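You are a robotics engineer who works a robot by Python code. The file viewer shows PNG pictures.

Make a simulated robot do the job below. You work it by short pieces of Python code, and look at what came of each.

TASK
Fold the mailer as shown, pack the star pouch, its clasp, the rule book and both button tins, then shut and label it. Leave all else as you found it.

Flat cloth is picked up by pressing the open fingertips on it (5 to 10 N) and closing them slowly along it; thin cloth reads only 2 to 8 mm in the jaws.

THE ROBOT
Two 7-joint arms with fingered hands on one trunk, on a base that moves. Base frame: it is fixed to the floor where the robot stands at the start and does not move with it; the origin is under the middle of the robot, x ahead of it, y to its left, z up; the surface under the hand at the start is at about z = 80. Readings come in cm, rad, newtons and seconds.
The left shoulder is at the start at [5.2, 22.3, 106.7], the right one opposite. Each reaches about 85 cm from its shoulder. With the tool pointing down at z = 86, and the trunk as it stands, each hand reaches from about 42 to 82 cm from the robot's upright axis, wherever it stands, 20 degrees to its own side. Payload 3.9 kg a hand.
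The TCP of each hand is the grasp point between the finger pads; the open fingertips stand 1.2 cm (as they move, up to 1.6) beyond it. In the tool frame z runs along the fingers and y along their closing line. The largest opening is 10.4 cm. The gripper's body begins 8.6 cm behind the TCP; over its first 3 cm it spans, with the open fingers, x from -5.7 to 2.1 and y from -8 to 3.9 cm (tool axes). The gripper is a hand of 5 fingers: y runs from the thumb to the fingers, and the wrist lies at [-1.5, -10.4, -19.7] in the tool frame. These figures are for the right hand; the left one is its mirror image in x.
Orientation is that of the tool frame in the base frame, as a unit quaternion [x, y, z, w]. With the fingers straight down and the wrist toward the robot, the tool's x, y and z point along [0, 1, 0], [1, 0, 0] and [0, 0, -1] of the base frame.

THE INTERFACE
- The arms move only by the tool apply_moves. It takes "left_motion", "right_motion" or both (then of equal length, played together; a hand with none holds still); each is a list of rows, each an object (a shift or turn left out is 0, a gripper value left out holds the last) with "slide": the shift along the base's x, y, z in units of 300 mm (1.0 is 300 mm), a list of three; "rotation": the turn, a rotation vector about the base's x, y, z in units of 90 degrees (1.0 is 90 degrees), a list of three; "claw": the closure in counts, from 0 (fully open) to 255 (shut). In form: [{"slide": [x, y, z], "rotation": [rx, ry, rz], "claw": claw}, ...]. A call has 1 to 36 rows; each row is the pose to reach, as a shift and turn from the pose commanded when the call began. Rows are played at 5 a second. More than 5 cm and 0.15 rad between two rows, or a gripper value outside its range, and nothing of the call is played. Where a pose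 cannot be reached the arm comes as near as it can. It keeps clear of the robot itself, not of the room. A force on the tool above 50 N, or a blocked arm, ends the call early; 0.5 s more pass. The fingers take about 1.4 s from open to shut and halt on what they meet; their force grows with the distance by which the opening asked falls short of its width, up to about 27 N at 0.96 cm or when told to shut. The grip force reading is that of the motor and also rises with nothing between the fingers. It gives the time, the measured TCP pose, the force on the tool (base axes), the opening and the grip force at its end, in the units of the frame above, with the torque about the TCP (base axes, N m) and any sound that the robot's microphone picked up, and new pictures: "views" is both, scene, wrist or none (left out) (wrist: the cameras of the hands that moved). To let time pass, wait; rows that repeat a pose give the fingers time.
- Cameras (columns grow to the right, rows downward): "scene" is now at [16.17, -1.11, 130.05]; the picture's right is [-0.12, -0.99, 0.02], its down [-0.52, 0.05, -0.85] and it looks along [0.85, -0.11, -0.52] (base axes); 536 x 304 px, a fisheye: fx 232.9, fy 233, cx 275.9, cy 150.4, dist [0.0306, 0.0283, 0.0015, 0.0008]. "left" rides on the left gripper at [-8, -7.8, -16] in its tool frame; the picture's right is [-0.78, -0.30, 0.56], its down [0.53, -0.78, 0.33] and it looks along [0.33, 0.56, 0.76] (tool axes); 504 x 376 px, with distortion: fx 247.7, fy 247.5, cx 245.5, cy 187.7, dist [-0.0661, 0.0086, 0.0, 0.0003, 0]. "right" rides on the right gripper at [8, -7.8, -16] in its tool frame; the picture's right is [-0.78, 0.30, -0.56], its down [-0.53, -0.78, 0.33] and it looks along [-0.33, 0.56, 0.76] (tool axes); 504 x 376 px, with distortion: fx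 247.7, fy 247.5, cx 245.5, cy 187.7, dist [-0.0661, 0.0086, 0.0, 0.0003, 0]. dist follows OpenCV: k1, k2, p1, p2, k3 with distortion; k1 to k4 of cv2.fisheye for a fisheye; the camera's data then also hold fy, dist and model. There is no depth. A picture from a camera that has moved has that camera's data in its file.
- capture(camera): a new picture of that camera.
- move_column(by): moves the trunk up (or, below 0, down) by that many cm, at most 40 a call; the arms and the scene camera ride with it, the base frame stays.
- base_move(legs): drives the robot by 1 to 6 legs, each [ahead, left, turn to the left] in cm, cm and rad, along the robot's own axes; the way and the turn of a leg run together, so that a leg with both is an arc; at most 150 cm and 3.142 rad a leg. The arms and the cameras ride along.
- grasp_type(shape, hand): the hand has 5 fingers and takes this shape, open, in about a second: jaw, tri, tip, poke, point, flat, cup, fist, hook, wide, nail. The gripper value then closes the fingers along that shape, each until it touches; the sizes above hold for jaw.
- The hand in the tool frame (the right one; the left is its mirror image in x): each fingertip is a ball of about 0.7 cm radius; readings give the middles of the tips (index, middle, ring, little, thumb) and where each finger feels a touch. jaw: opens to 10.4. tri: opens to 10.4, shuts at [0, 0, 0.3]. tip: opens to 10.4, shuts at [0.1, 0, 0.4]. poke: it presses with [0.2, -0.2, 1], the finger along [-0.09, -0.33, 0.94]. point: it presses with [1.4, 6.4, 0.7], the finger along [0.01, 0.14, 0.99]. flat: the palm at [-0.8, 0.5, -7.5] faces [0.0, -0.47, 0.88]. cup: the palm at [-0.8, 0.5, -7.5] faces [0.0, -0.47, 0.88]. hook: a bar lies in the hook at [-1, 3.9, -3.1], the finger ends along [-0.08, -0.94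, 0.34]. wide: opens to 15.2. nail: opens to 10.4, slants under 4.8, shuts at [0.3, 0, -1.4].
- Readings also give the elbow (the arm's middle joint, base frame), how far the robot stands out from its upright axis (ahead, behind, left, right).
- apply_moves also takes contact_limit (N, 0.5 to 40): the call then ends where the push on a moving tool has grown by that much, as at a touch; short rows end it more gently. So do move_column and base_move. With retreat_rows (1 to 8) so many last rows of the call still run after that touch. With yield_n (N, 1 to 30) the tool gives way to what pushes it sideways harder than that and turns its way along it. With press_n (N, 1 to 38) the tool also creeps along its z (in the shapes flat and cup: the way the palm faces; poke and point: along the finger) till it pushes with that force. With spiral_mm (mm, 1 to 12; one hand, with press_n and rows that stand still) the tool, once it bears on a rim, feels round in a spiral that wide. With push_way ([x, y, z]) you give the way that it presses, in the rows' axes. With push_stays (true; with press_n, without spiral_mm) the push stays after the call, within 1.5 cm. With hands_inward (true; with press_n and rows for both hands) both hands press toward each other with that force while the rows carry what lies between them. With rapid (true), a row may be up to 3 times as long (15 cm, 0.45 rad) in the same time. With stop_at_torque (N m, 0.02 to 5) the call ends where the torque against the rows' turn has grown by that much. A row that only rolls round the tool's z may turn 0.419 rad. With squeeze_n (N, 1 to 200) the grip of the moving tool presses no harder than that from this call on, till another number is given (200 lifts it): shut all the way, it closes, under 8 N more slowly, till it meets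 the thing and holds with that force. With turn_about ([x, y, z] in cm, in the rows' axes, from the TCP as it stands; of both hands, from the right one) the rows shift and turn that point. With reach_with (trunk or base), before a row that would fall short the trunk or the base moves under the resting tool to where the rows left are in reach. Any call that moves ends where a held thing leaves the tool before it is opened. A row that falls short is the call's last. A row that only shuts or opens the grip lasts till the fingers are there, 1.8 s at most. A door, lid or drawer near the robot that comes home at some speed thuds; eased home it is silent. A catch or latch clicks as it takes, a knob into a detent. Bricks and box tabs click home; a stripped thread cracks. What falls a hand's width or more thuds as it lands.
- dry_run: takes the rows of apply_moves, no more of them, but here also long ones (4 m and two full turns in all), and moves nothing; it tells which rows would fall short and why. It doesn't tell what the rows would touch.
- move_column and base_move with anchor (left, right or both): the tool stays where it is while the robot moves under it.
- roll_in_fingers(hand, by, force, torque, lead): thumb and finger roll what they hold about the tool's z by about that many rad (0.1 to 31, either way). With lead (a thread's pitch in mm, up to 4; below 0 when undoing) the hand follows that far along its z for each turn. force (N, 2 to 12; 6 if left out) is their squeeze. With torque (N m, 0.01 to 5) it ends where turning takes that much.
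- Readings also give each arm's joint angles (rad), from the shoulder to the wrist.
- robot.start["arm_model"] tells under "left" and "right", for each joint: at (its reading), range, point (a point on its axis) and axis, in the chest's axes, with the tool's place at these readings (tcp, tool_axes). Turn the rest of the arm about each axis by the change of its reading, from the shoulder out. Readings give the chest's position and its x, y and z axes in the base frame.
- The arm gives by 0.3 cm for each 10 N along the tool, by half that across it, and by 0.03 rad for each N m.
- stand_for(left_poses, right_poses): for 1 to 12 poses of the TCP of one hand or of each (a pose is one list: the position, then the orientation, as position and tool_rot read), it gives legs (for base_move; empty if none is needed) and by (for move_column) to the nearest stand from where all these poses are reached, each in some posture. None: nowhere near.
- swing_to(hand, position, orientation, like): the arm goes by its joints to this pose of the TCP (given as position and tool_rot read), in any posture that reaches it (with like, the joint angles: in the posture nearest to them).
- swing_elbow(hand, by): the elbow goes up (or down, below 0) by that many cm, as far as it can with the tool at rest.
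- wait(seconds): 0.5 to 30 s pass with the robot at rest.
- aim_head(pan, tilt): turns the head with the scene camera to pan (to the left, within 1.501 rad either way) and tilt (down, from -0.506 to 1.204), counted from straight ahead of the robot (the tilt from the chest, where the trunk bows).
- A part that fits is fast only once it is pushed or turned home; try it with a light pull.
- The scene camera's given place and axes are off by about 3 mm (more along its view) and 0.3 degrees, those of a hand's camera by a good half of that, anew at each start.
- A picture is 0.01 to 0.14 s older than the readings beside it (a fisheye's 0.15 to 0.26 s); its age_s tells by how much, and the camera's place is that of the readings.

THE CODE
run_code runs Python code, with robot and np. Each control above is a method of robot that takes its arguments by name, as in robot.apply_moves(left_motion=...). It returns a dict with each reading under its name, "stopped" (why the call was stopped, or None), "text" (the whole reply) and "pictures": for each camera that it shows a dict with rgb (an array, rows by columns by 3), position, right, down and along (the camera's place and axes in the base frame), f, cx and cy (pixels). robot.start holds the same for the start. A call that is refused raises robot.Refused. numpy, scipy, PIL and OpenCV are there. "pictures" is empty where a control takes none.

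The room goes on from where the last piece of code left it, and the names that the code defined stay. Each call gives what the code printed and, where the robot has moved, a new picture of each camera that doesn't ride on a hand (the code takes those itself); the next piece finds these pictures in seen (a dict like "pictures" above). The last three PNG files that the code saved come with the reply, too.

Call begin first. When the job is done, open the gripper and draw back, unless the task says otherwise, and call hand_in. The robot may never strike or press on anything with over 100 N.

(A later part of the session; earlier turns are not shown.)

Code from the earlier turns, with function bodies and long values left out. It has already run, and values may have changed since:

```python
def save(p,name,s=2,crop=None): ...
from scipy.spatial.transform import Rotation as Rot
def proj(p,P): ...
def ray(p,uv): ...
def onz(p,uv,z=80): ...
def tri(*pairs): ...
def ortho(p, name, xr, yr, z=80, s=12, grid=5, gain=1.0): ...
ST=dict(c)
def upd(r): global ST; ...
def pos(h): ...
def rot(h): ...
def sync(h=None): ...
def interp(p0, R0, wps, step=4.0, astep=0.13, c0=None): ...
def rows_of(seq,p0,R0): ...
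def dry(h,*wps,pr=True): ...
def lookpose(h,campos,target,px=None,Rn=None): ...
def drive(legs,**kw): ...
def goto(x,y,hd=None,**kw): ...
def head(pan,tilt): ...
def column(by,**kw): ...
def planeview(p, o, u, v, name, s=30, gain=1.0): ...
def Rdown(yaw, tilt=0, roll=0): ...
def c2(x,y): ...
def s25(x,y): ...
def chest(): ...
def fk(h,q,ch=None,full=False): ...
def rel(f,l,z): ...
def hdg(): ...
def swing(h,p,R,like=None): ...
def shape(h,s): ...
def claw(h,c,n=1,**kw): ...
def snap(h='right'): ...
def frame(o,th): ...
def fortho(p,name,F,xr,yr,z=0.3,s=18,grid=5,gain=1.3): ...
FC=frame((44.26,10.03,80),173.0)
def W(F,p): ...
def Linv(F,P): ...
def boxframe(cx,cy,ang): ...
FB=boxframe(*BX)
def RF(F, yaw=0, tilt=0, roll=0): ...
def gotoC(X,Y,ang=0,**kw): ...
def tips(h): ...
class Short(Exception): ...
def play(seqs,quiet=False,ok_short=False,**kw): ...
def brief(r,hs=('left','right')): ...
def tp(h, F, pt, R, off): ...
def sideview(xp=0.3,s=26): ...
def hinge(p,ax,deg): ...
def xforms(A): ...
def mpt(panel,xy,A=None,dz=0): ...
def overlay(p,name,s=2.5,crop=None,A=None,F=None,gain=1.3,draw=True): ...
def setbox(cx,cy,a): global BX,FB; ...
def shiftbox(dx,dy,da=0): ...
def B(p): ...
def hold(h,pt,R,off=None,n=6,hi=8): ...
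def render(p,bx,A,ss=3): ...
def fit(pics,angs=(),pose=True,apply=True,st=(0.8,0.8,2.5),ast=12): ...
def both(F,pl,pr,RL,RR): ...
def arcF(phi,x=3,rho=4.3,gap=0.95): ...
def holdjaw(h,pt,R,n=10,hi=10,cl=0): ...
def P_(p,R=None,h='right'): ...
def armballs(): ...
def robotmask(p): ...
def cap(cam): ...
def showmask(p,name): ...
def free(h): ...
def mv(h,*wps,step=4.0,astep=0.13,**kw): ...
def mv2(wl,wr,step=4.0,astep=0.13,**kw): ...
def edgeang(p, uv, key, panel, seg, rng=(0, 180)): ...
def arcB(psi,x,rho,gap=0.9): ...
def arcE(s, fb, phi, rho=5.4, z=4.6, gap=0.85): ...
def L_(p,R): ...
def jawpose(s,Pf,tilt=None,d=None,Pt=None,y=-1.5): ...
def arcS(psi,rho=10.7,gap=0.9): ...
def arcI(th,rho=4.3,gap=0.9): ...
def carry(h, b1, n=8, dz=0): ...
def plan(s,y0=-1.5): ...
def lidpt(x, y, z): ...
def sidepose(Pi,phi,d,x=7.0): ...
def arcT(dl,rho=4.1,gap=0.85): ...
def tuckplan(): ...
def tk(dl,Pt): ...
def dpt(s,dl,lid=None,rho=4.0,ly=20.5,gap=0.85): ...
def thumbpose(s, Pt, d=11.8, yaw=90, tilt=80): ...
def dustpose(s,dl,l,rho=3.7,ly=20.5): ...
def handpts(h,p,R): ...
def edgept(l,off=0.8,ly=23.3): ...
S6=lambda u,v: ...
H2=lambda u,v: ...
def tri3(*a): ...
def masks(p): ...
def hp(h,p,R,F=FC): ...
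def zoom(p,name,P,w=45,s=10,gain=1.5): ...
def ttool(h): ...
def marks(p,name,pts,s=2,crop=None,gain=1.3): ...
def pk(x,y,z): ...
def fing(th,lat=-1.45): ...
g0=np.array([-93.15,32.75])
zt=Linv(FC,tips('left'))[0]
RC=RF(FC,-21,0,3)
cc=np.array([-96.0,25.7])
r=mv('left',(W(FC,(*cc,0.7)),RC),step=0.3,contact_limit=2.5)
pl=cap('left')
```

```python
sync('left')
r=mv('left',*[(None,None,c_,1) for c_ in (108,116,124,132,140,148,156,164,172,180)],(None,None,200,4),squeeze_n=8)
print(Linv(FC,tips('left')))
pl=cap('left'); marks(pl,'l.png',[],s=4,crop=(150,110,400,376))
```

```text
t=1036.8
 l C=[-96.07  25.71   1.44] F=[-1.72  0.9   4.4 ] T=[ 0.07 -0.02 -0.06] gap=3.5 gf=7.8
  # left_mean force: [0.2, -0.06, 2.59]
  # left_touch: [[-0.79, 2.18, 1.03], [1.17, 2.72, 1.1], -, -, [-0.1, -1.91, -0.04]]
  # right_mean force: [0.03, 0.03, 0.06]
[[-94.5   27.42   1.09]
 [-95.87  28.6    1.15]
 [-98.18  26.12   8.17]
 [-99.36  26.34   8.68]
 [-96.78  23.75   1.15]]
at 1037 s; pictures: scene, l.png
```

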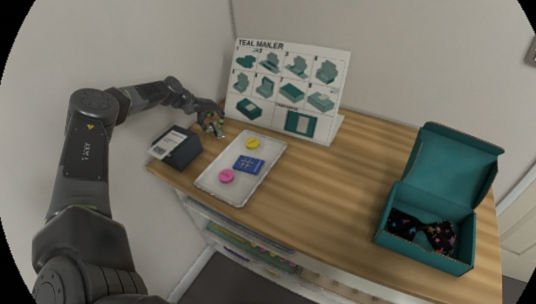

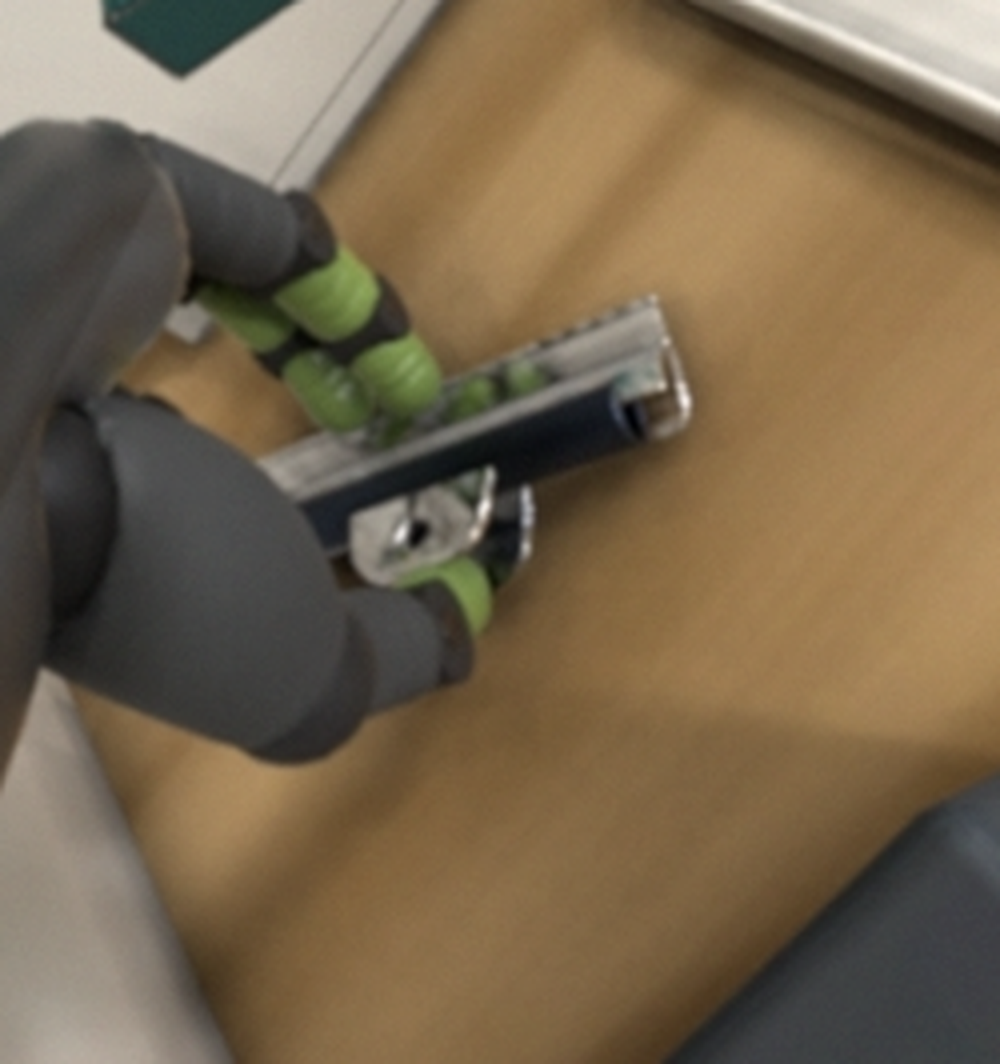

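```python
r=mv('left',(None,None,100,5),quiet=True)
r=mv('left',(W(FC,(*cc,6)),RF(FC,-22,0,0)),step=1.0,quiet=True)
shape('left','nail')
for c_ in (100,120,140,160,125):
    r=mv('left',(None,None,c_,3),quiet=True); T=ttool('left'); print(c_,r['left_finger_gap'],T[[0,4]].round(2).tolist())
pl=cap('left'); fortho(pl,'o2.png',FC,(-106,-84),(16,38),0.4,40,1); marks(pl,'l.png',[],s=4,crop=(150,110,400,376))
```

```text
left nail [[-0.12, 5.61, 0.28], [0.86, -0.43, -4.18], [2.54, -0.76, -5.5], [3.61, -0.81, -6.25], [0.01, -5.94, 0.14]] 9.55 [136.45, -26.91, 85.91] None
100 6.27 [[0.02, 3.88, -0.32], [-0.06, -4.04, -0.29]]
120 5.52 [[0.0, 3.46, -0.81], [0.06, -3.54, -0.99]]
140 4.69 [[-0.1, 3.03, -1.41], [-0.12, -3.01, -1.41]]
160 4.01 [[-0.13, 2.64, -1.43], [-0.06, -2.8, -1.49]]
125 5.32 [[-0.02, 3.37, -0.96], [0.0, -3.57, -1.07]]
at 1048 s; pictures: scene, o2.png, l.png
```

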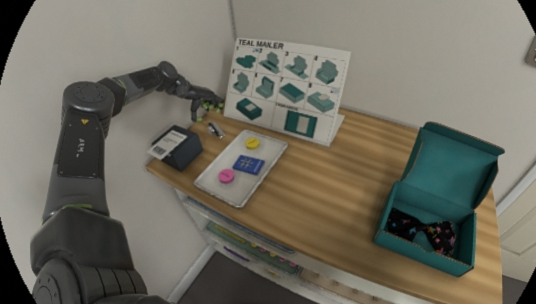

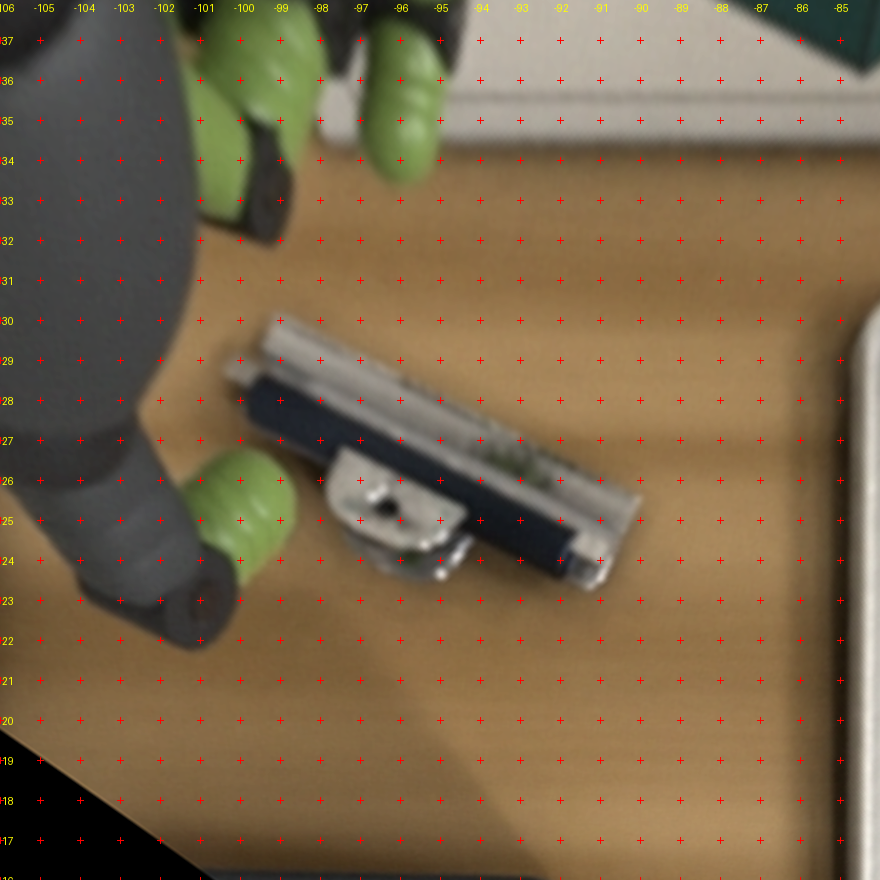

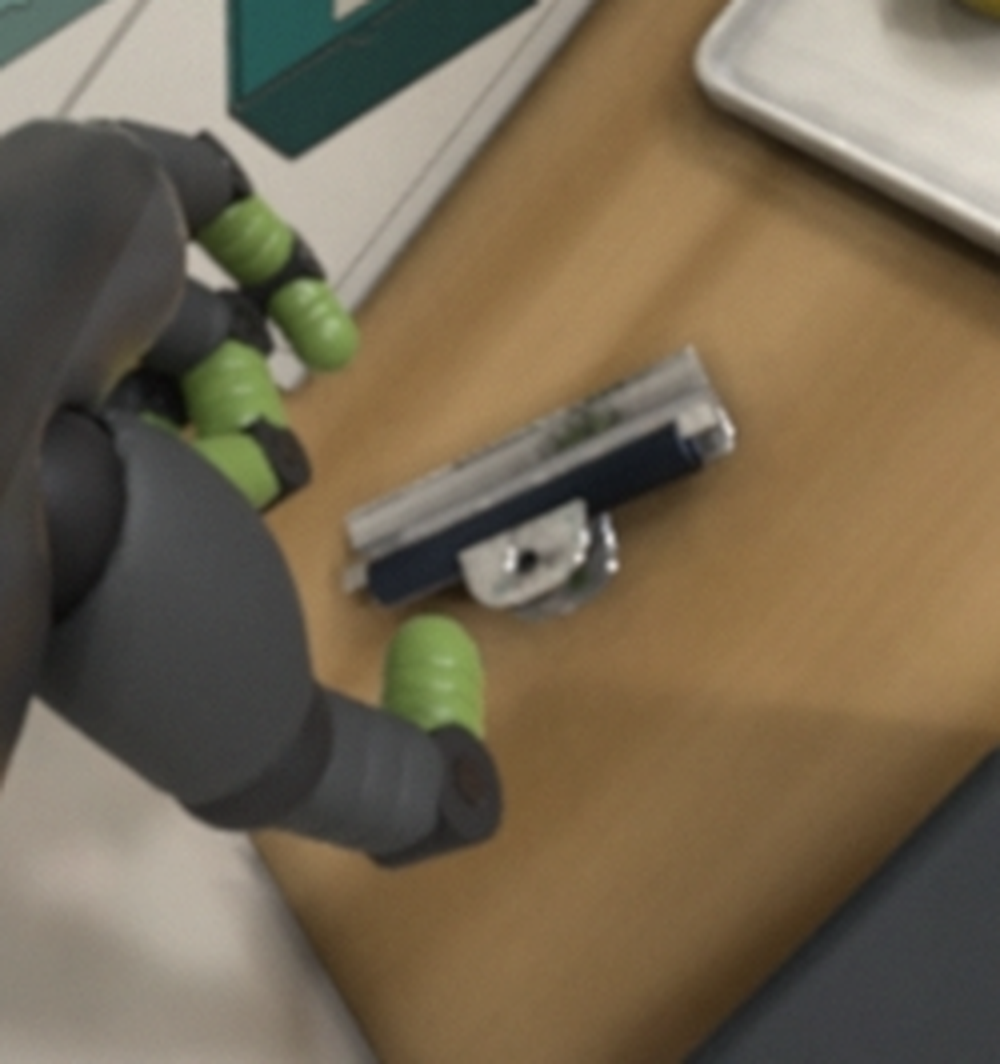

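```python
RC=RF(FC,-25,0,1); cm=np.array([-95.42,25.9])
r=mv('left',(None,None,132,3),quiet=True); T=ttool('left'); mid=(T[0]+T[4])/2; print(r['left_finger_gap'],mid)
def nl(z): return tp('left',FC,(*cm,z),RC,mid)
print(hp('left',*nl(0.7))[[6,8,10]])
r=mv('left',nl(3.2),step=0.8,contact_limit=3,quiet=True)
pl=cap('left'); fortho(pl,'o2.png',FC,(-103,-87),(18,34),0.4,50,1); print(Linv(FC,tips('left'))[[0,4]])
r=mv('left',nl(0.3),step=0.25,contact_limit=2.5)
print(Linv(FC,tips('left'))[[0,4]])
pl=cap('left'); marks(pl,'l.png',[],s=6,crop=(150,140,350,340))
```

```text
4.97 [-0.08 -0.05 -1.3 ]
[[ -98.88   31.87    8.1 ]
 [-103.86   21.06   11.1 ]
 [-100.94   17.05   19.13]]
t=1051.4
 l C=[-95.48  25.96   2.73] F=[0.27 0.24 0.1 ] T=[-0.    0.02 -0.01] gap=5.0 gf=0.0
  # left hand out of reach, approached as far as the arm can: row 6 (row 6: joint 1, 5 at its end (1 is at the shoulder); short by 0.9 cm and 0.017 rad)
Traceback (most recent call last):
  File "code163", line 5, in <module>
    r=mv('left',nl(3.2),step=0.8,contact_limit=3,quiet=True)
  File "code61", line 6, in mv
    return play({h:interp(*CMD[h],wps,step,astep)},**kw)
  File "code41", line 16, in play
    brief(r,tuple(seqs)); raise Short()
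                          ^^^^^^^^^^^^^
Short
at 1051 s; pictures: scene
```

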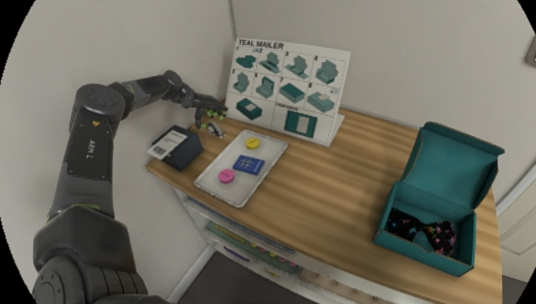

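```python
r=mv('left',(W(FC,(-93,24,8)),None),(W(FC,(-78,18,17)),RF(FC,-20,5,0)),step=2.5,quiet=True)
from scipy.optimize import least_squares
def FK(h,q,chest=None):
    M=robot.start['arm_model'][h]; R=np.eye(3); t=np.zeros(3); pts=[]
    for i in range(7):
        a=np.array(M['axis'][i]); a=a/np.linalg.norm(a); P=np.array(M['point'][i]); pts.append(R@P+t)
        Ri=Rot.from_rotvec(a*(q[i]-M['at'][i])).as_matrix(); t=R@(P-Ri@P)+t; R=R@Ri
    tcp=R@np.array(M['tcp'])+t; Rt=R@np.array(M['tool_axes']).T
    cp,ca=chest or (np.array(ST['chest position']),np.array(ST['chest axes']))
    return cp+tcp@ca, Rot.from_matrix(ca.T@Rt), cp+np.array(pts)@ca
p_,R_,J=FK('left',ST['left_joint angles']); print(p_-pos('left'),(R_*rot('left').inv()).magnitude(),J[3],ST['left_elbow'],ST['left_joint angles'])
def IKall(h,p,R,n=40,seed=0,chest=None):
    rg=np.array(robot.start['arm_model'][h]['range']); rs=np.random.RandomState(seed); out=[]
    for k in range(n):
        q0=rg[:,0]+(rg[:,1]-rg[:,0])*rs.rand(7)
        def f(q):
            a,b,_=FK(h,q,chest); return np.r_[(a-p)/10,(b*R.inv()).as_rotvec()]
        s=least_squares(f,q0,bounds=(rg[:,0],rg[:,1]),max_nfev=60)
        if s.cost<1e-5: out.append((float(np.minimum(s.x-rg[:,0],rg[:,1]-s.x).min()),s.x,Linv(FC,FK(h,s.x,chest)[2][3])))
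    return sorted(out,key=lambda o:-o[0])
import time; t=time.time()
for o in IKall('left',*nl(0.7),n=30)[:10]: print(round(o[0],2),o[1].round(2),o[2])
print(time.time()-t)
```

```text
[-0.02  0.29 -0.05] 0.0016873267520624152 [136.09  20.9  123.78] [136.12, 20.61, 123.97] [-0.133, 2.087, 0.084, 1.824, 2.128, -0.536, -0.152]
0.66 [ 1.31  1.02 -1.14  0.69  1.88 -1.05 -0.97] [-88.4  -10.39  22.27]
0.66 [ 1.24  1.   -0.97  0.69  1.76 -1.09 -0.95] [-88.11 -10.35  21.21]
0.66 [ 1.06  0.83 -0.2   0.69  1.16 -1.31 -0.98] [-85.27  -8.79  16.7 ]
0.66 [ 1.14  0.94 -0.64  0.69  1.52 -1.18 -0.95] [-87.25 -10.01  19.22]
0.66 [ 1.08  0.89 -0.41  0.69  1.34 -1.25 -0.96] [-86.34  -9.49  17.84]
0.65 [ 1.42  1.04 -1.41  0.69 -1.08  0.99  2.15] [-88.63 -10.26  23.83]
0.65 [ 1.41  1.04 -1.38  0.69 -1.09  0.99  2.15] [-88.62 -10.28  23.71]
0.6 [1.66 0.41 1.97 0.69 1.96 1.31 1.45] [-76.19   1.25  26.63]
0.58 [ 1.52  0.38  1.64  0.69 -0.81 -1.43 -1.62] [-75.42   1.2   23.17]
0.5 [1.69 0.43 2.07 0.69 1.86 1.27 1.43] [-76.59   1.09  27.56]
8.85697865486145
at 1054 s; pictures: scene
```

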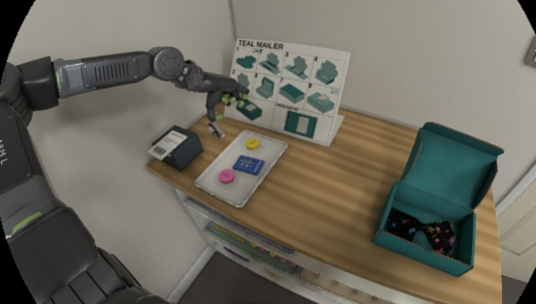

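```python
def IK1(h,p,R,q0,w=0.003):
    rg=np.array(robot.start['arm_model'][h]['range']); q0=np.clip(np.array(q0,float),rg[:,0]+.02,rg[:,1]-.02)
    def f(q):
        a,b,_=FK(h,q); return np.r_[(a-p)/10,(b*R.inv()).as_rotvec(),w*(q-q0)]
    s=least_squares(f,q0,bounds=(rg[:,0],rg[:,1]),max_nfev=80); return s.x,np.linalg.norm(f(s.x)[:6])
pt,Rt=W(FC,(-74,14,22)),RF(FC,-20,10,0)
r=mv('left',(pt,Rt),quiet=True)
qa=np.array(ST['left_joint angles']); qb,e=IK1('left',pt,Rt,[1.6,1.2,-1.5,1.5,1.8,-1.0,-0.5]); print(qa,qb.round(2),e)
for t in np.linspace(0,1,9):
    p_,R_,J=FK('left',qa+(qb-qa)*t); H=hp('left',p_,R_); print(round(t,2),Linv(FC,p_),Linv(FC,J[3]),Linv(FC,J[5]),'minX %.1f maxY %.1f minZ %.1f'%(H[:,0].min(),H[:,1].max(),H[:,2].min()))
```

```text
[ 0.16  2.17 -0.07  2.03  2.1  -0.48  0.02] [ 1.81  1.49 -1.32  2.03  1.57 -1.1   0.24] 1.7107732131228795e-05
0.0 [-73.95  13.86  22.18] [-88.54 -26.66  46.96] [-79.95   1.51  39.84] minX -82.6 maxY 20.7 minZ 21.0
0.12 [-77.5   12.32  22.72] [-90.17 -29.89  44.25] [-83.05  -0.74  40.02] minX -85.9 maxY 18.8 minZ 21.4
0.25 [-79.67  11.09  22.44] [-91.53 -31.96  40.98] [-85.25  -2.35  39.43] minX -88.0 maxY 17.4 minZ 21.0
0.38 [-80.51  10.43  21.69] [-92.62 -32.78  37.53] [-86.48  -3.13  38.46] minX -89.0 maxY 16.7 minZ 20.2
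0.5 [-80.23  10.41  20.87] [-93.43 -32.41  34.3 ] [-86.75  -3.03  37.52] minX -89.1 maxY 16.7 minZ 19.4
0.62 [-79.09  10.94  20.32] [-93.96 -31.    31.65] [-86.13  -2.22  36.99] minX -88.2 maxY 17.3 minZ 18.9
0.75 [-77.44  11.85  20.26] [-94.22 -28.8   29.86] [-84.71  -0.95  37.11] minX -86.8 maxY 18.4 minZ 18.8
0.88 [-75.63  12.92  20.81] [-94.19 -26.14  29.14] [-82.64   0.44  38.  ] minX -84.9 maxY 19.7 minZ 19.5
1.0 [-74.  14.  22.] [-93.91 -23.39  29.55] [-80.09   1.63  39.61] minX -82.7 maxY 20.9 minZ 20.8
at 1056 s; pictures: scene
```

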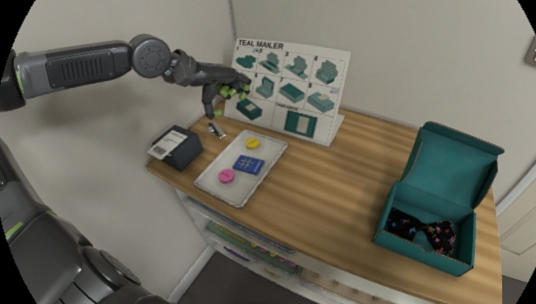

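```python
pt,Rt=W(FC,(-80,18,17)),RF(FC,-20,8,0)
qb,e=IK1('left',pt,Rt,[1.3,1.2,-0.8,1.6,1.4,-1.3,0.0]); print(qb.round(2),e)
for t in np.linspace(0,1,6):
    p_,R_,J=FK('left',qa+(qb-qa)*t); H=hp('left',p_,R_); print(round(t,2),Linv(FC,p_),Linv(FC,J[3]),'minX %.1f maxY %.1f minZ %.1f'%(H[:,0].min(),H[:,1].max(),H[:,2].min()))
swing('left',pt,Rt,like=qb); print(ST['left_joint angles'])
r=mv('left',nl(9),quiet=True); r=mv('left',nl(3.2),step=0.8,contact_limit=3); print(ST['left_joint angles'])
pl=cap('left'); fortho(pl,'o2.png',FC,(-103,-87),(18,34),0.4,50,1); print(Linv(FC,tips('left'))[[0,4]])
```

```text
[ 1.19  1.42 -0.8   1.79  1.57 -1.07 -0.01] 7.876460633122505e-06
0.0 [-73.95  13.86  22.18] [-88.54 -26.66  46.96] minX -82.6 maxY 20.7 minZ 21.0
0.2 [-79.05  13.18  22.29] [-91.11 -29.44  42.45] minX -87.4 maxY 19.7 minZ 20.9
0.4 [-82.08  12.98  21.  ] [-92.93 -30.25  37.45] minX -90.3 maxY 19.4 minZ 19.6
0.6 [-83.03  13.74  19.13] [-93.97 -29.05  32.71] minX -91.5 maxY 20.1 minZ 17.7
0.8 [-82.16  15.51  17.57] [-94.19 -26.09  28.93] minX -90.8 maxY 22.2 minZ 16.3
1.0 [-80.  18.  17.] [-93.62 -21.85  26.69] minX -88.6 maxY 25.0 minZ 16.0
t=1058.3
 l C=[-79.93  17.98  17.06] F=[-0.45  0.35 -0.1 ] T=[-0.01  0.03  0.02] gap=5.0 gf=0.0
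[1.103, 1.417, -0.702, 1.798, 1.56, -1.079, -0.01]
t=1063.6
 l C=[-95.53  26.     1.71] F=[-0.3  -0.04 -0.1 ] T=[ 0.04  0.03 -0.01] gap=5.0 gf=0.1
[1.19, 0.995, -0.74, 0.742, 1.581, -1.187, -0.906]
[[-94.14  28.88   3.03]
 [-96.99  23.1    3.01]]
at 1064 s; pictures: scene, o2.png
```

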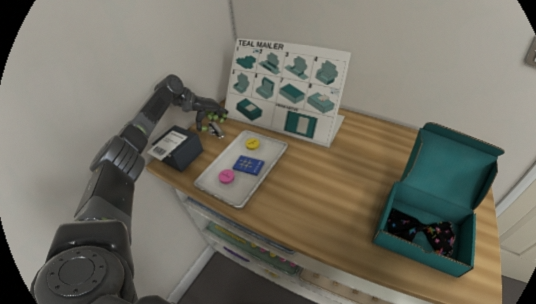

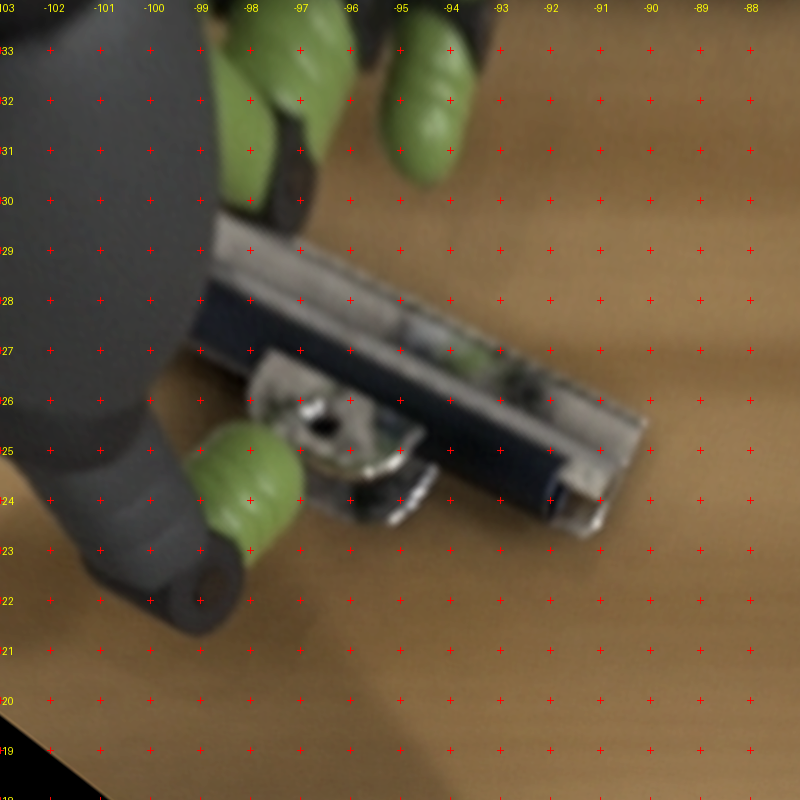

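```python
cm=cm+np.array([0.05,-0.15])
r=mv('left',nl(0.2),step=0.25,contact_limit=2.5)
print(Linv(FC,tips('left'))[[0,4]])
pl=cap('left'); marks(pl,'l0.png',[],s=5,crop=(150,140,350,340))
r=mv('left',(None,None,None,4),press_n=3,push_way=[0,0,-1])
r=mv('left',(None,None,255,6),squeeze_n=6,press_n=3,push_way=[0,0,-1])
print(Linv(FC,tips('left'))[[0,4]])
pl=cap('left'); marks(pl,'l.png',[],s=5,crop=(150,140,350,340))
```

```text
t=1066.7 STOP stopped in row 12 (left hand): the force on the tool changed by as muc
 l C=[-95.5   25.91  -0.51] F=[-0.33  0.26  2.2 ] T=[ 0.07 -0.02 -0.03] gap=4.99 gf=0.1
  # left_touch: [[-0.42, 2.88, -0.43], -, -, -, -]
[[-94.08  28.74   0.66]
 [-96.86  22.95   0.8 ]]
t=1067.7
 l C=[-95.49  25.89  -0.52] F=[0.2  0.83 1.9 ] T=[ 0.04 -0.05 -0.01] gap=5.01 gf=0.1
  # left_mean force: [0.33, -0.4, 2.33]
  # left_touch: [[-0.35, 2.99, -0.35], -, -, -, -]
  # right_mean force: [-0.1, 0.01, -0.16]
t=1070.2
 l C=[-95.47  25.86  -0.61] F=[ 0.22 -0.98  2.8 ] T=[-0.01  0.01  0.02] gap=3.91 gf=6.3
  # left_mean force: [0.42, 0.19, 3.34]
  # left_touch: [[0.11, 2.17, -0.93], -, -, -, [0.21, -2.14, -0.72]]
  # right_mean force: [0.18, -0.07, -0.07]
[[-94.16  28.09   0.86]
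 [-96.55  23.22   0.86]]
at 1070 s; pictures: scene, l0.png, l.png
```

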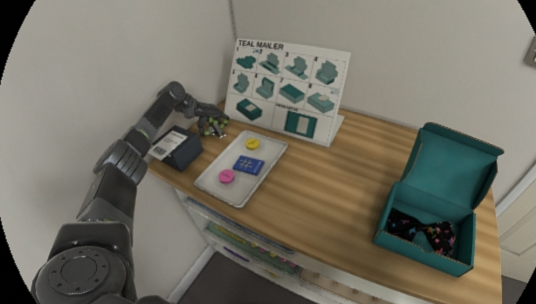

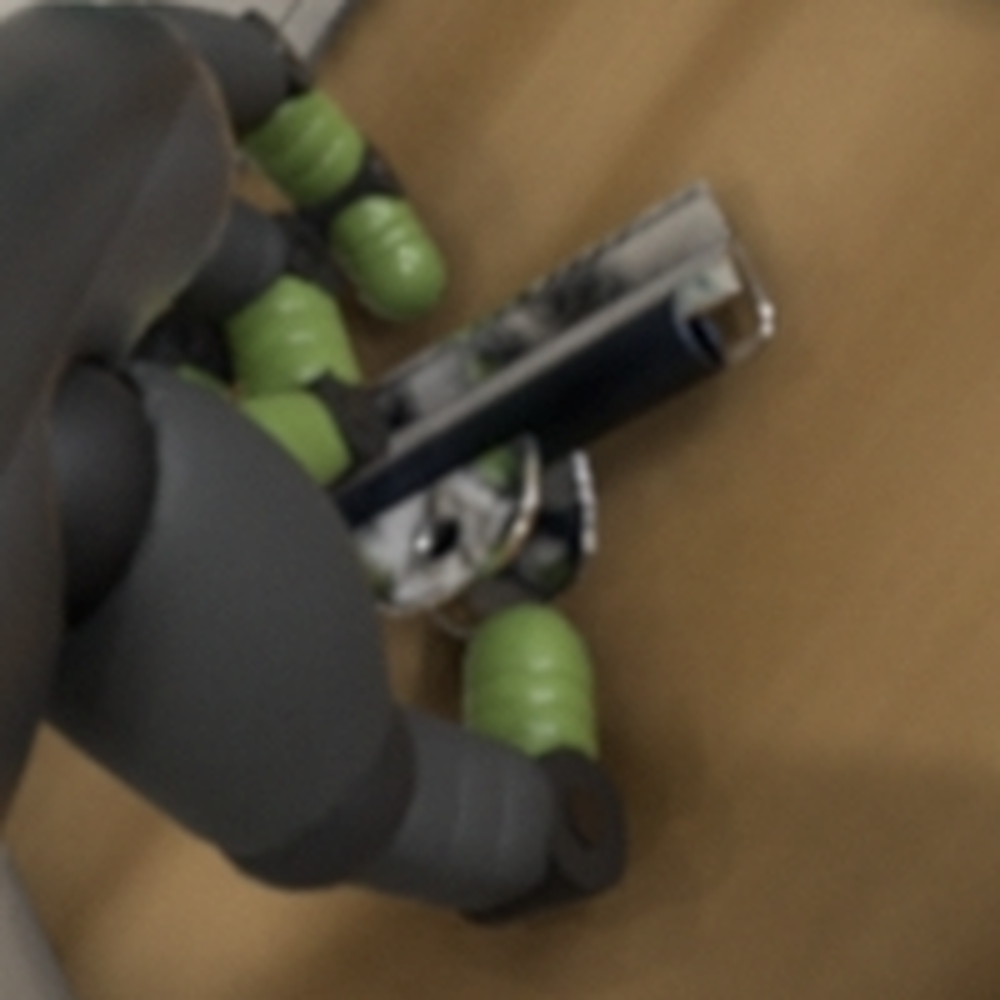

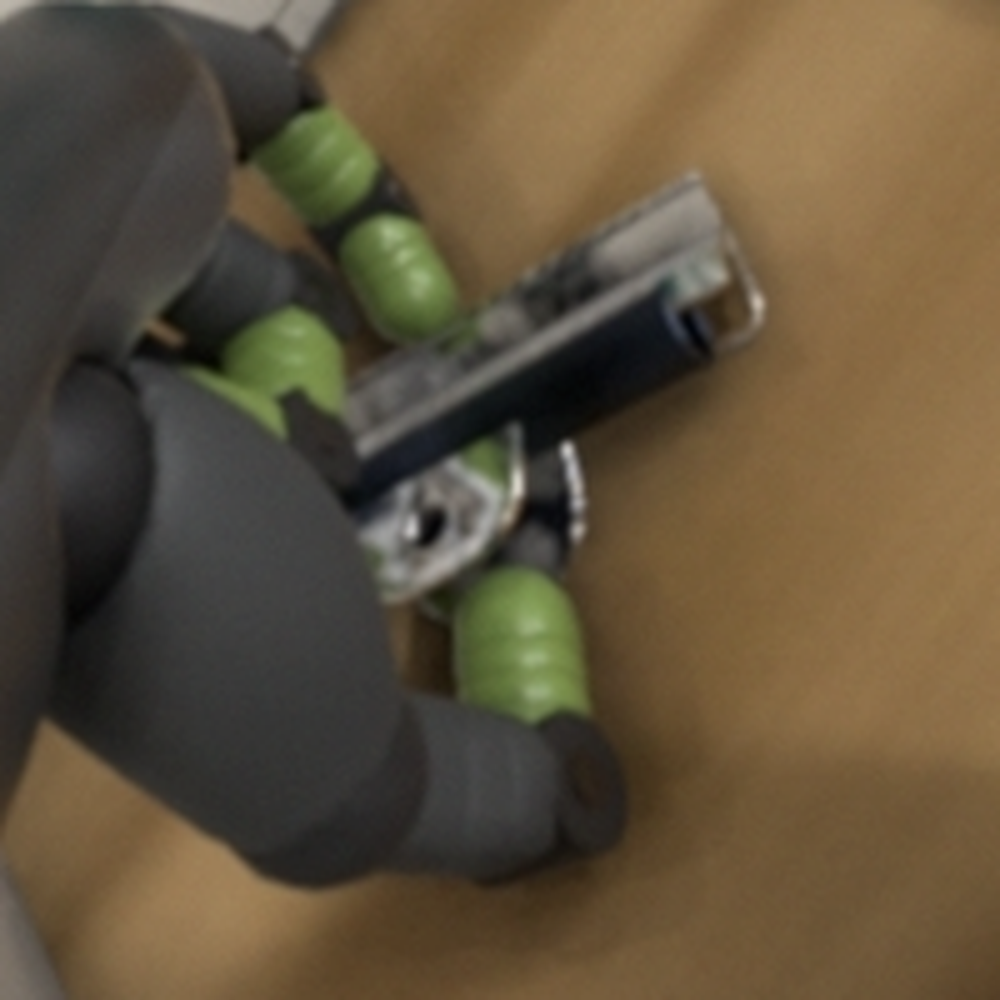

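```python
sync('left'); p0=pos('left')
try:
    r=mv('left',(p0+[0,0,2.4],None),step=0.6)
except Short: pass
print(Linv(FC,tips('left'))[[0,4]])
pl=cap('left'); marks(pl,'l.png',[],s=5,crop=(150,140,350,340))
```

```text
t=1071.5
 l C=[-95.5   25.89   1.48] F=[-0.3  -0.84  0.  ] T=[ 0.   -0.02 -0.01] gap=3.71 gf=5.9
  # left_touch: [[0.17, 2.2, -0.79], -, -, -, [0.25, -2.17, -0.69]]
[[-94.2   28.19   2.76]
 [-96.61  23.22   2.86]]
at 1072 s; pictures: scene, l.png
```

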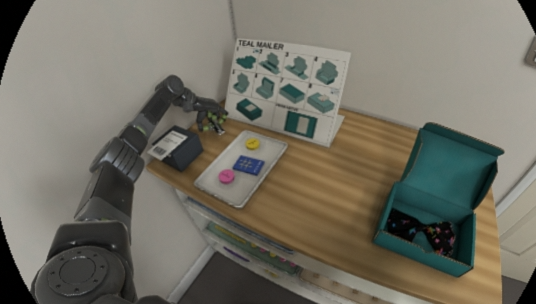

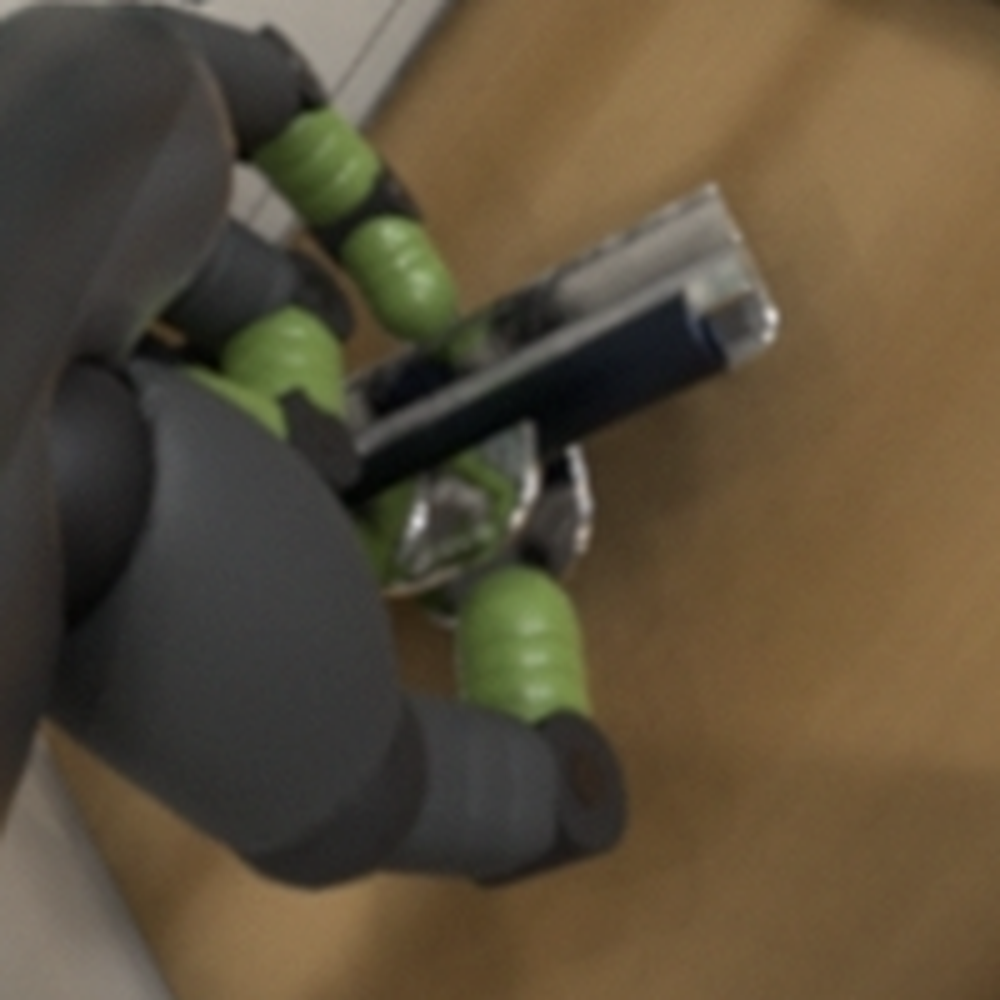

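```python
r=upd(robot.wait(seconds=2)); brief(r,('left',))
pl=cap('left'); marks(pl,'l0.png',[],s=5,crop=(150,140,350,340))
if r['left_finger_gap']>3.4:
    r=mv('left',(W(FC,(-93,23,3.6)),None),(W(FC,(-85,19,3.8)),None),(W(FC,(-60,17,3.8)),None),step=1.5)
    pl=cap('left'); marks(pl,'l.png',[],s=5,crop=(150,140,350,340))
```

```text
t=1073.5
 l C=[-95.49  25.9    1.46] F=[ 0.35 -0.36  0.  ] T=[-0.02 -0.01  0.  ] gap=3.71 gf=5.9
  # left_mean force: [0.03, 0.01, -0.1]
  # left_touch: [[0.14, 2.18, -0.78], -, -, -, [0.13, -2.21, -0.69]]
  # right_mean force: [-0.03, 0.02, -0.05]
t=1080.0
 l C=[-59.81  17.05   3.64] F=[ 0.47 -0.55  0.7 ] T=[-0.    0.02  0.04] gap=3.78 gf=6.1
  # left_touch: [[0.02, 2.18, -0.92], -, -, -, [0.15, -2.24, -0.7]]
at 1080 s; pictures: scene, l0.png, l.png
```

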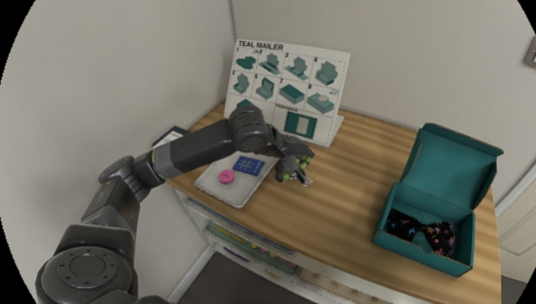

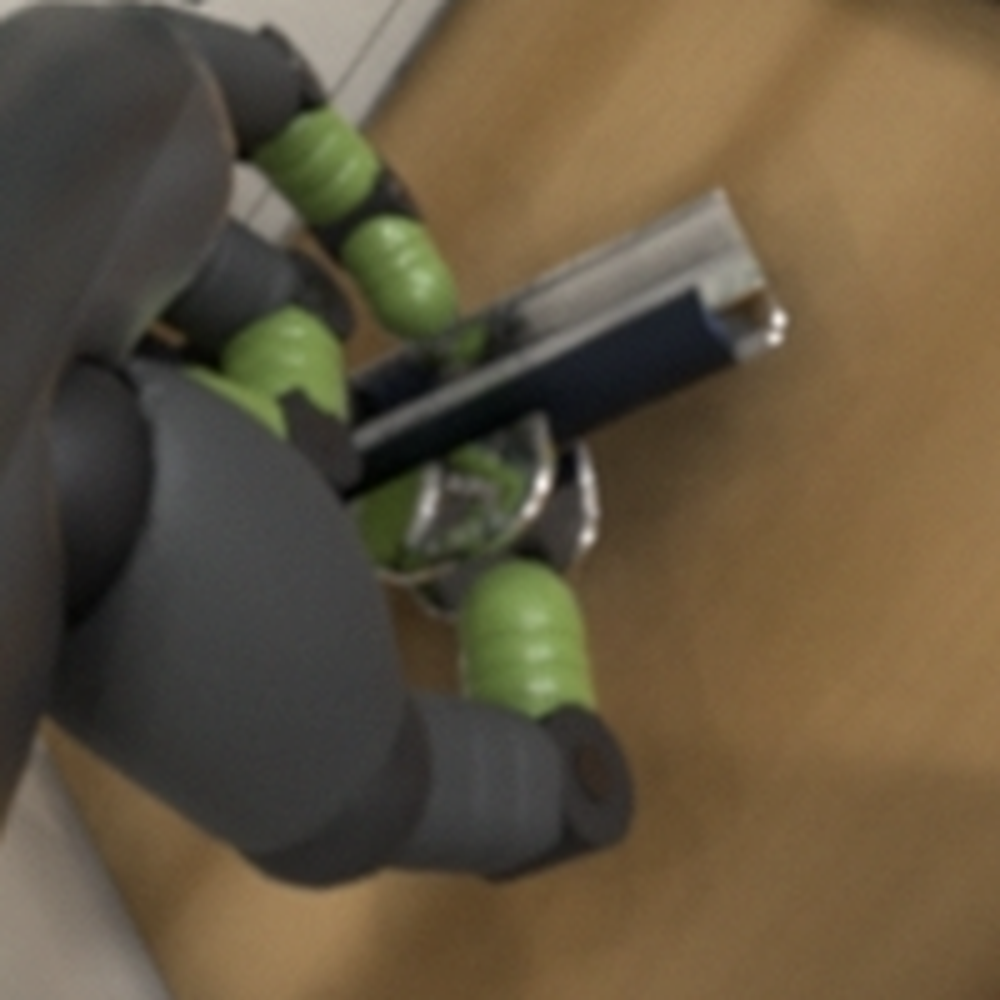

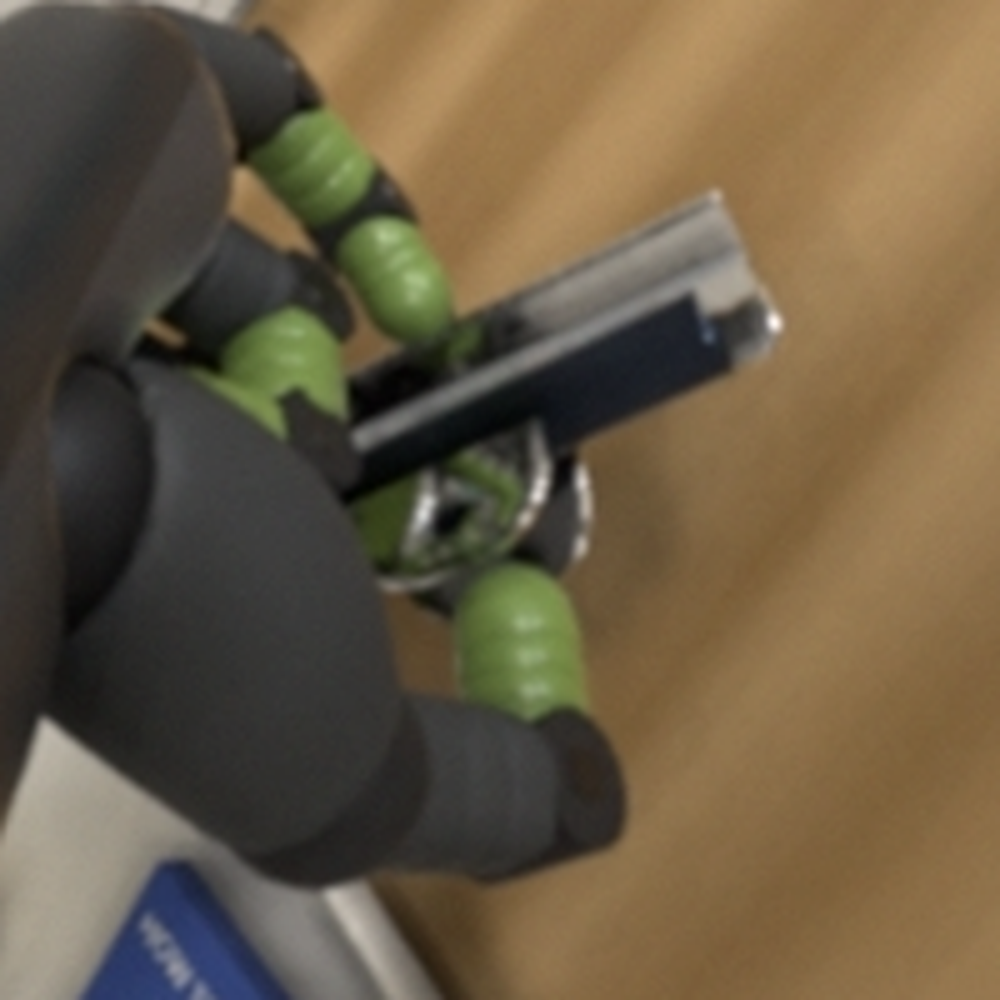

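```python
RPL=RF(FB,0,12,0)
def nlb(x,y,z,R=None): return tp('left',FB,(x,y,z),R or RPL,mid)
dry('left',nlb(-20,-1,9.5),nlb(-3.2,0,9.5),nlb(-3.2,1.8,7),nlb(-3.2,1.8,1.5))
r=mv('left',nlb(-22,-0.5,6,RF(FB,-10,5,0)),nlb(-19,-0.5,9.5,RF(FB,-5,5,0)),nlb(-3.2,0,9.5,RF(FB,0,8,0)),step=1.5,astep=0.06)
ps=head(-0.1,0.7); pl=cap('left'); pr=cap('right')
fit([pl,pr,ps],['lid'],pose=True,st=(0.3,0.3,1),ast=3)
overlay(pl,'l.png',2); overlay(ps,'s.png',crop='auto'); overlay(pr,'r.png',2)
```

```text
left 6 rows: every row is in reach
left fingertips at the last pose, as now bent (base frame): [[68.5, -12.6, 82.0], [70.2, -9.1, 85.8], [71.8, -9.1, 86.4], [73.1, -9.1, 86.8], [69.5, -7.5, 81.0]]
t=1085.7
 l C=[-27.29  15.4    7.98] F=[ 0.93 -0.19  0.1 ] T=[-0.03 -0.01 -0.03] gap=3.72 gf=5.6
  # left_touch: [[0.03, 2.18, -0.84], -, -, -, [0.15, -2.21, -0.66]]
Traceback (most recent call last):
  File "code170", line 6, in <module>
    fit([pl,pr,ps],['lid'],pose=True,st=(0.3,0.3,1),ast=3)
    ~~~^^^^^^^^^^^^^^^^^^^^^^^^^^^^^^^^^^^^^^^^^^^^^^^^^^^
  File "code51", line 18, in fit
    MS=[masks(p) for p in pics]
        ~~~~~^^^
  File "code142", line 6, in masks
    bg=(~teal)&(bright|~robotmask(p))
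                        ~~~~~~~~~^^^
  File "code59", line 22, in robotmask
    for c,r_ in p['balls']:
                ~^^^^^^^^^
KeyError: 'balls'
at 1087 s; pictures: scene
```

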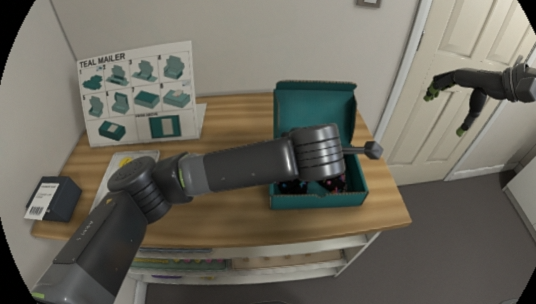

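```python
ps=cap('scene')
fit([pl,pr,ps],['lid'],pose=True,st=(0.3,0.3,1),ast=3)
overlay(pl,'l.png',2); overlay(ps,'s.png',crop='auto'); overlay(pr,'r.png',2)
```

```text
fit [-23.78  14.85  -4.46] {'lid': np.float64(-22.3)} cost 7591 -> 6931
at 1087 s; pictures: l.png, s.png, r.png
```

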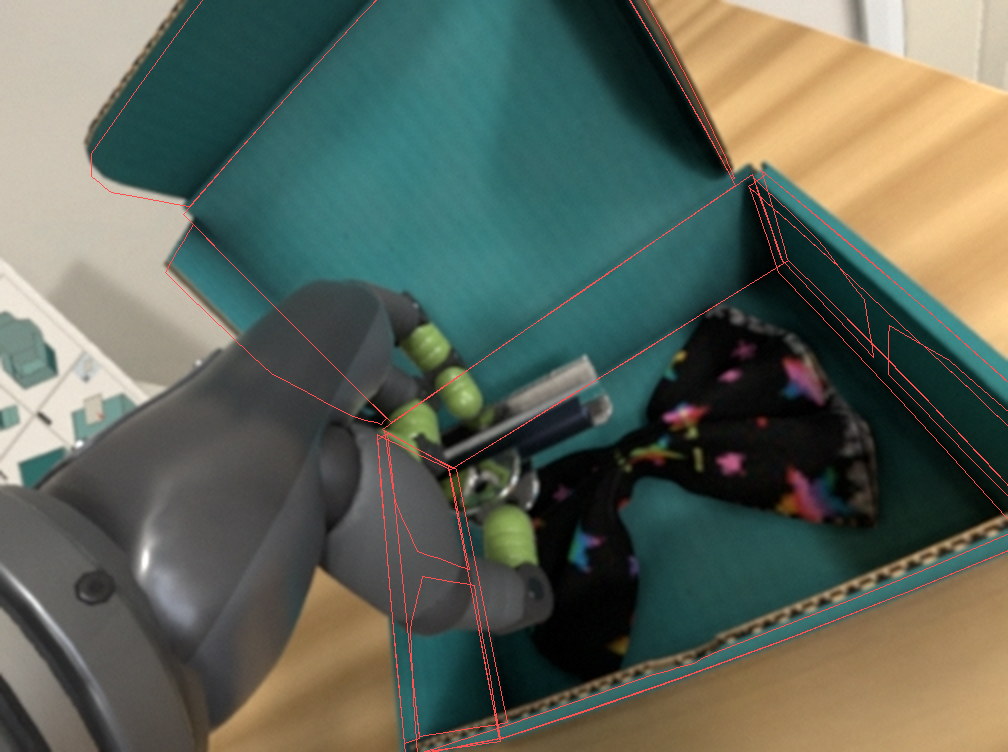

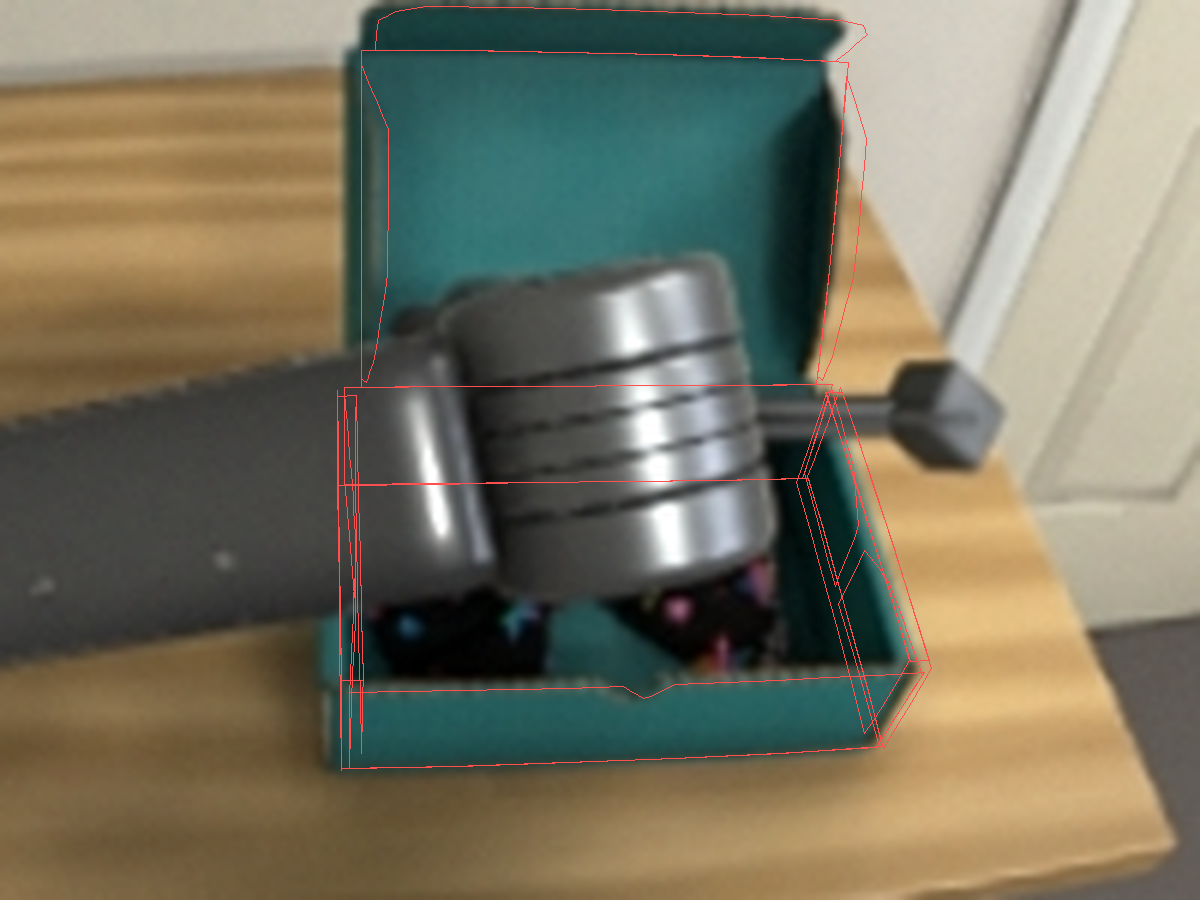

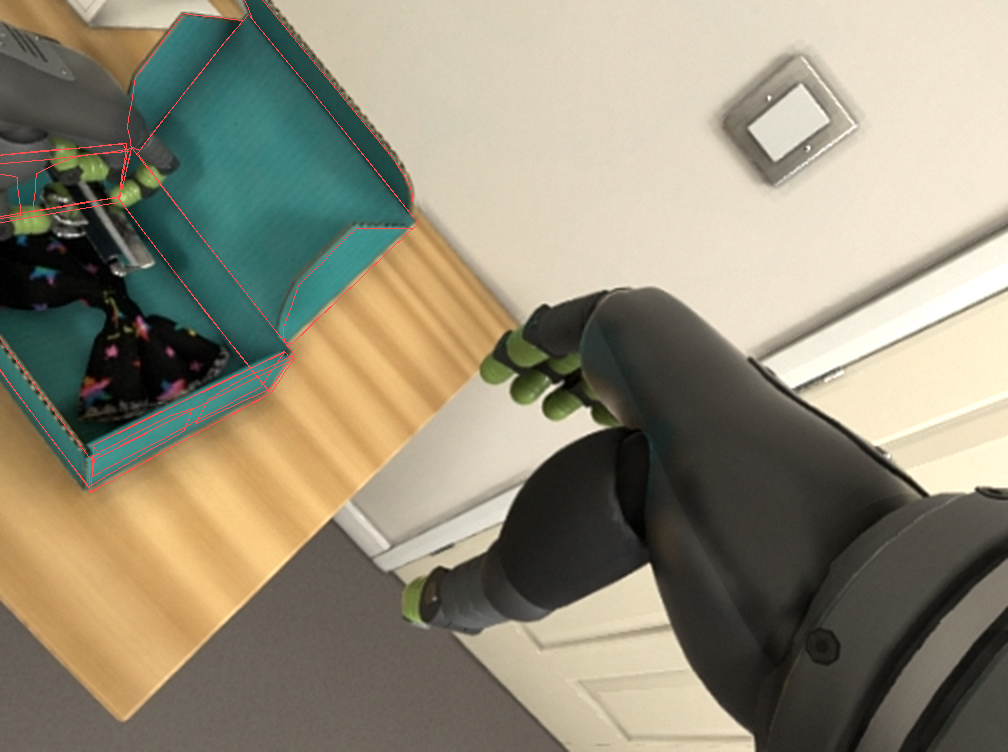

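```python
RPL=RF(FB,0,7,0)
r=mv('left',nlb(-2.8,1.4,6),step=1.0,contact_limit=2.5)
r=mv('left',nlb(-2.8,1.6,1.4),step=0.4,contact_limit=1.5)
print(Linv(FB,tips('left'))[[0,4]])
pl=cap('left'); pr=cap('right'); overlay(pl,'l.png',2,draw=False,gain=1.8); overlay(pr,'r.png',5,crop=(0,40,200,260),draw=False,gain=1.8)
```

```text
t=1089.8
 l C=[-26.48  16.69   4.57] F=[-0.27 -0.24 -1.1 ] T=[0.01 0.01 0.  ] gap=3.42 gf=6.7
t=1090.6 STOP stopped in row 1 (left hand): the held thing left the tool; the comman
 l C=[-26.51  16.68   4.57] F=[ 0.26  0.33 -0.4 ] T=[ 0.02 -0.04  0.  ] gap=2.02 gf=0.1
[[-2.57  2.94  6.16]
 [-2.65 -0.39  5.89]]
at 1091 s; pictures: scene, l.png, r.png
```

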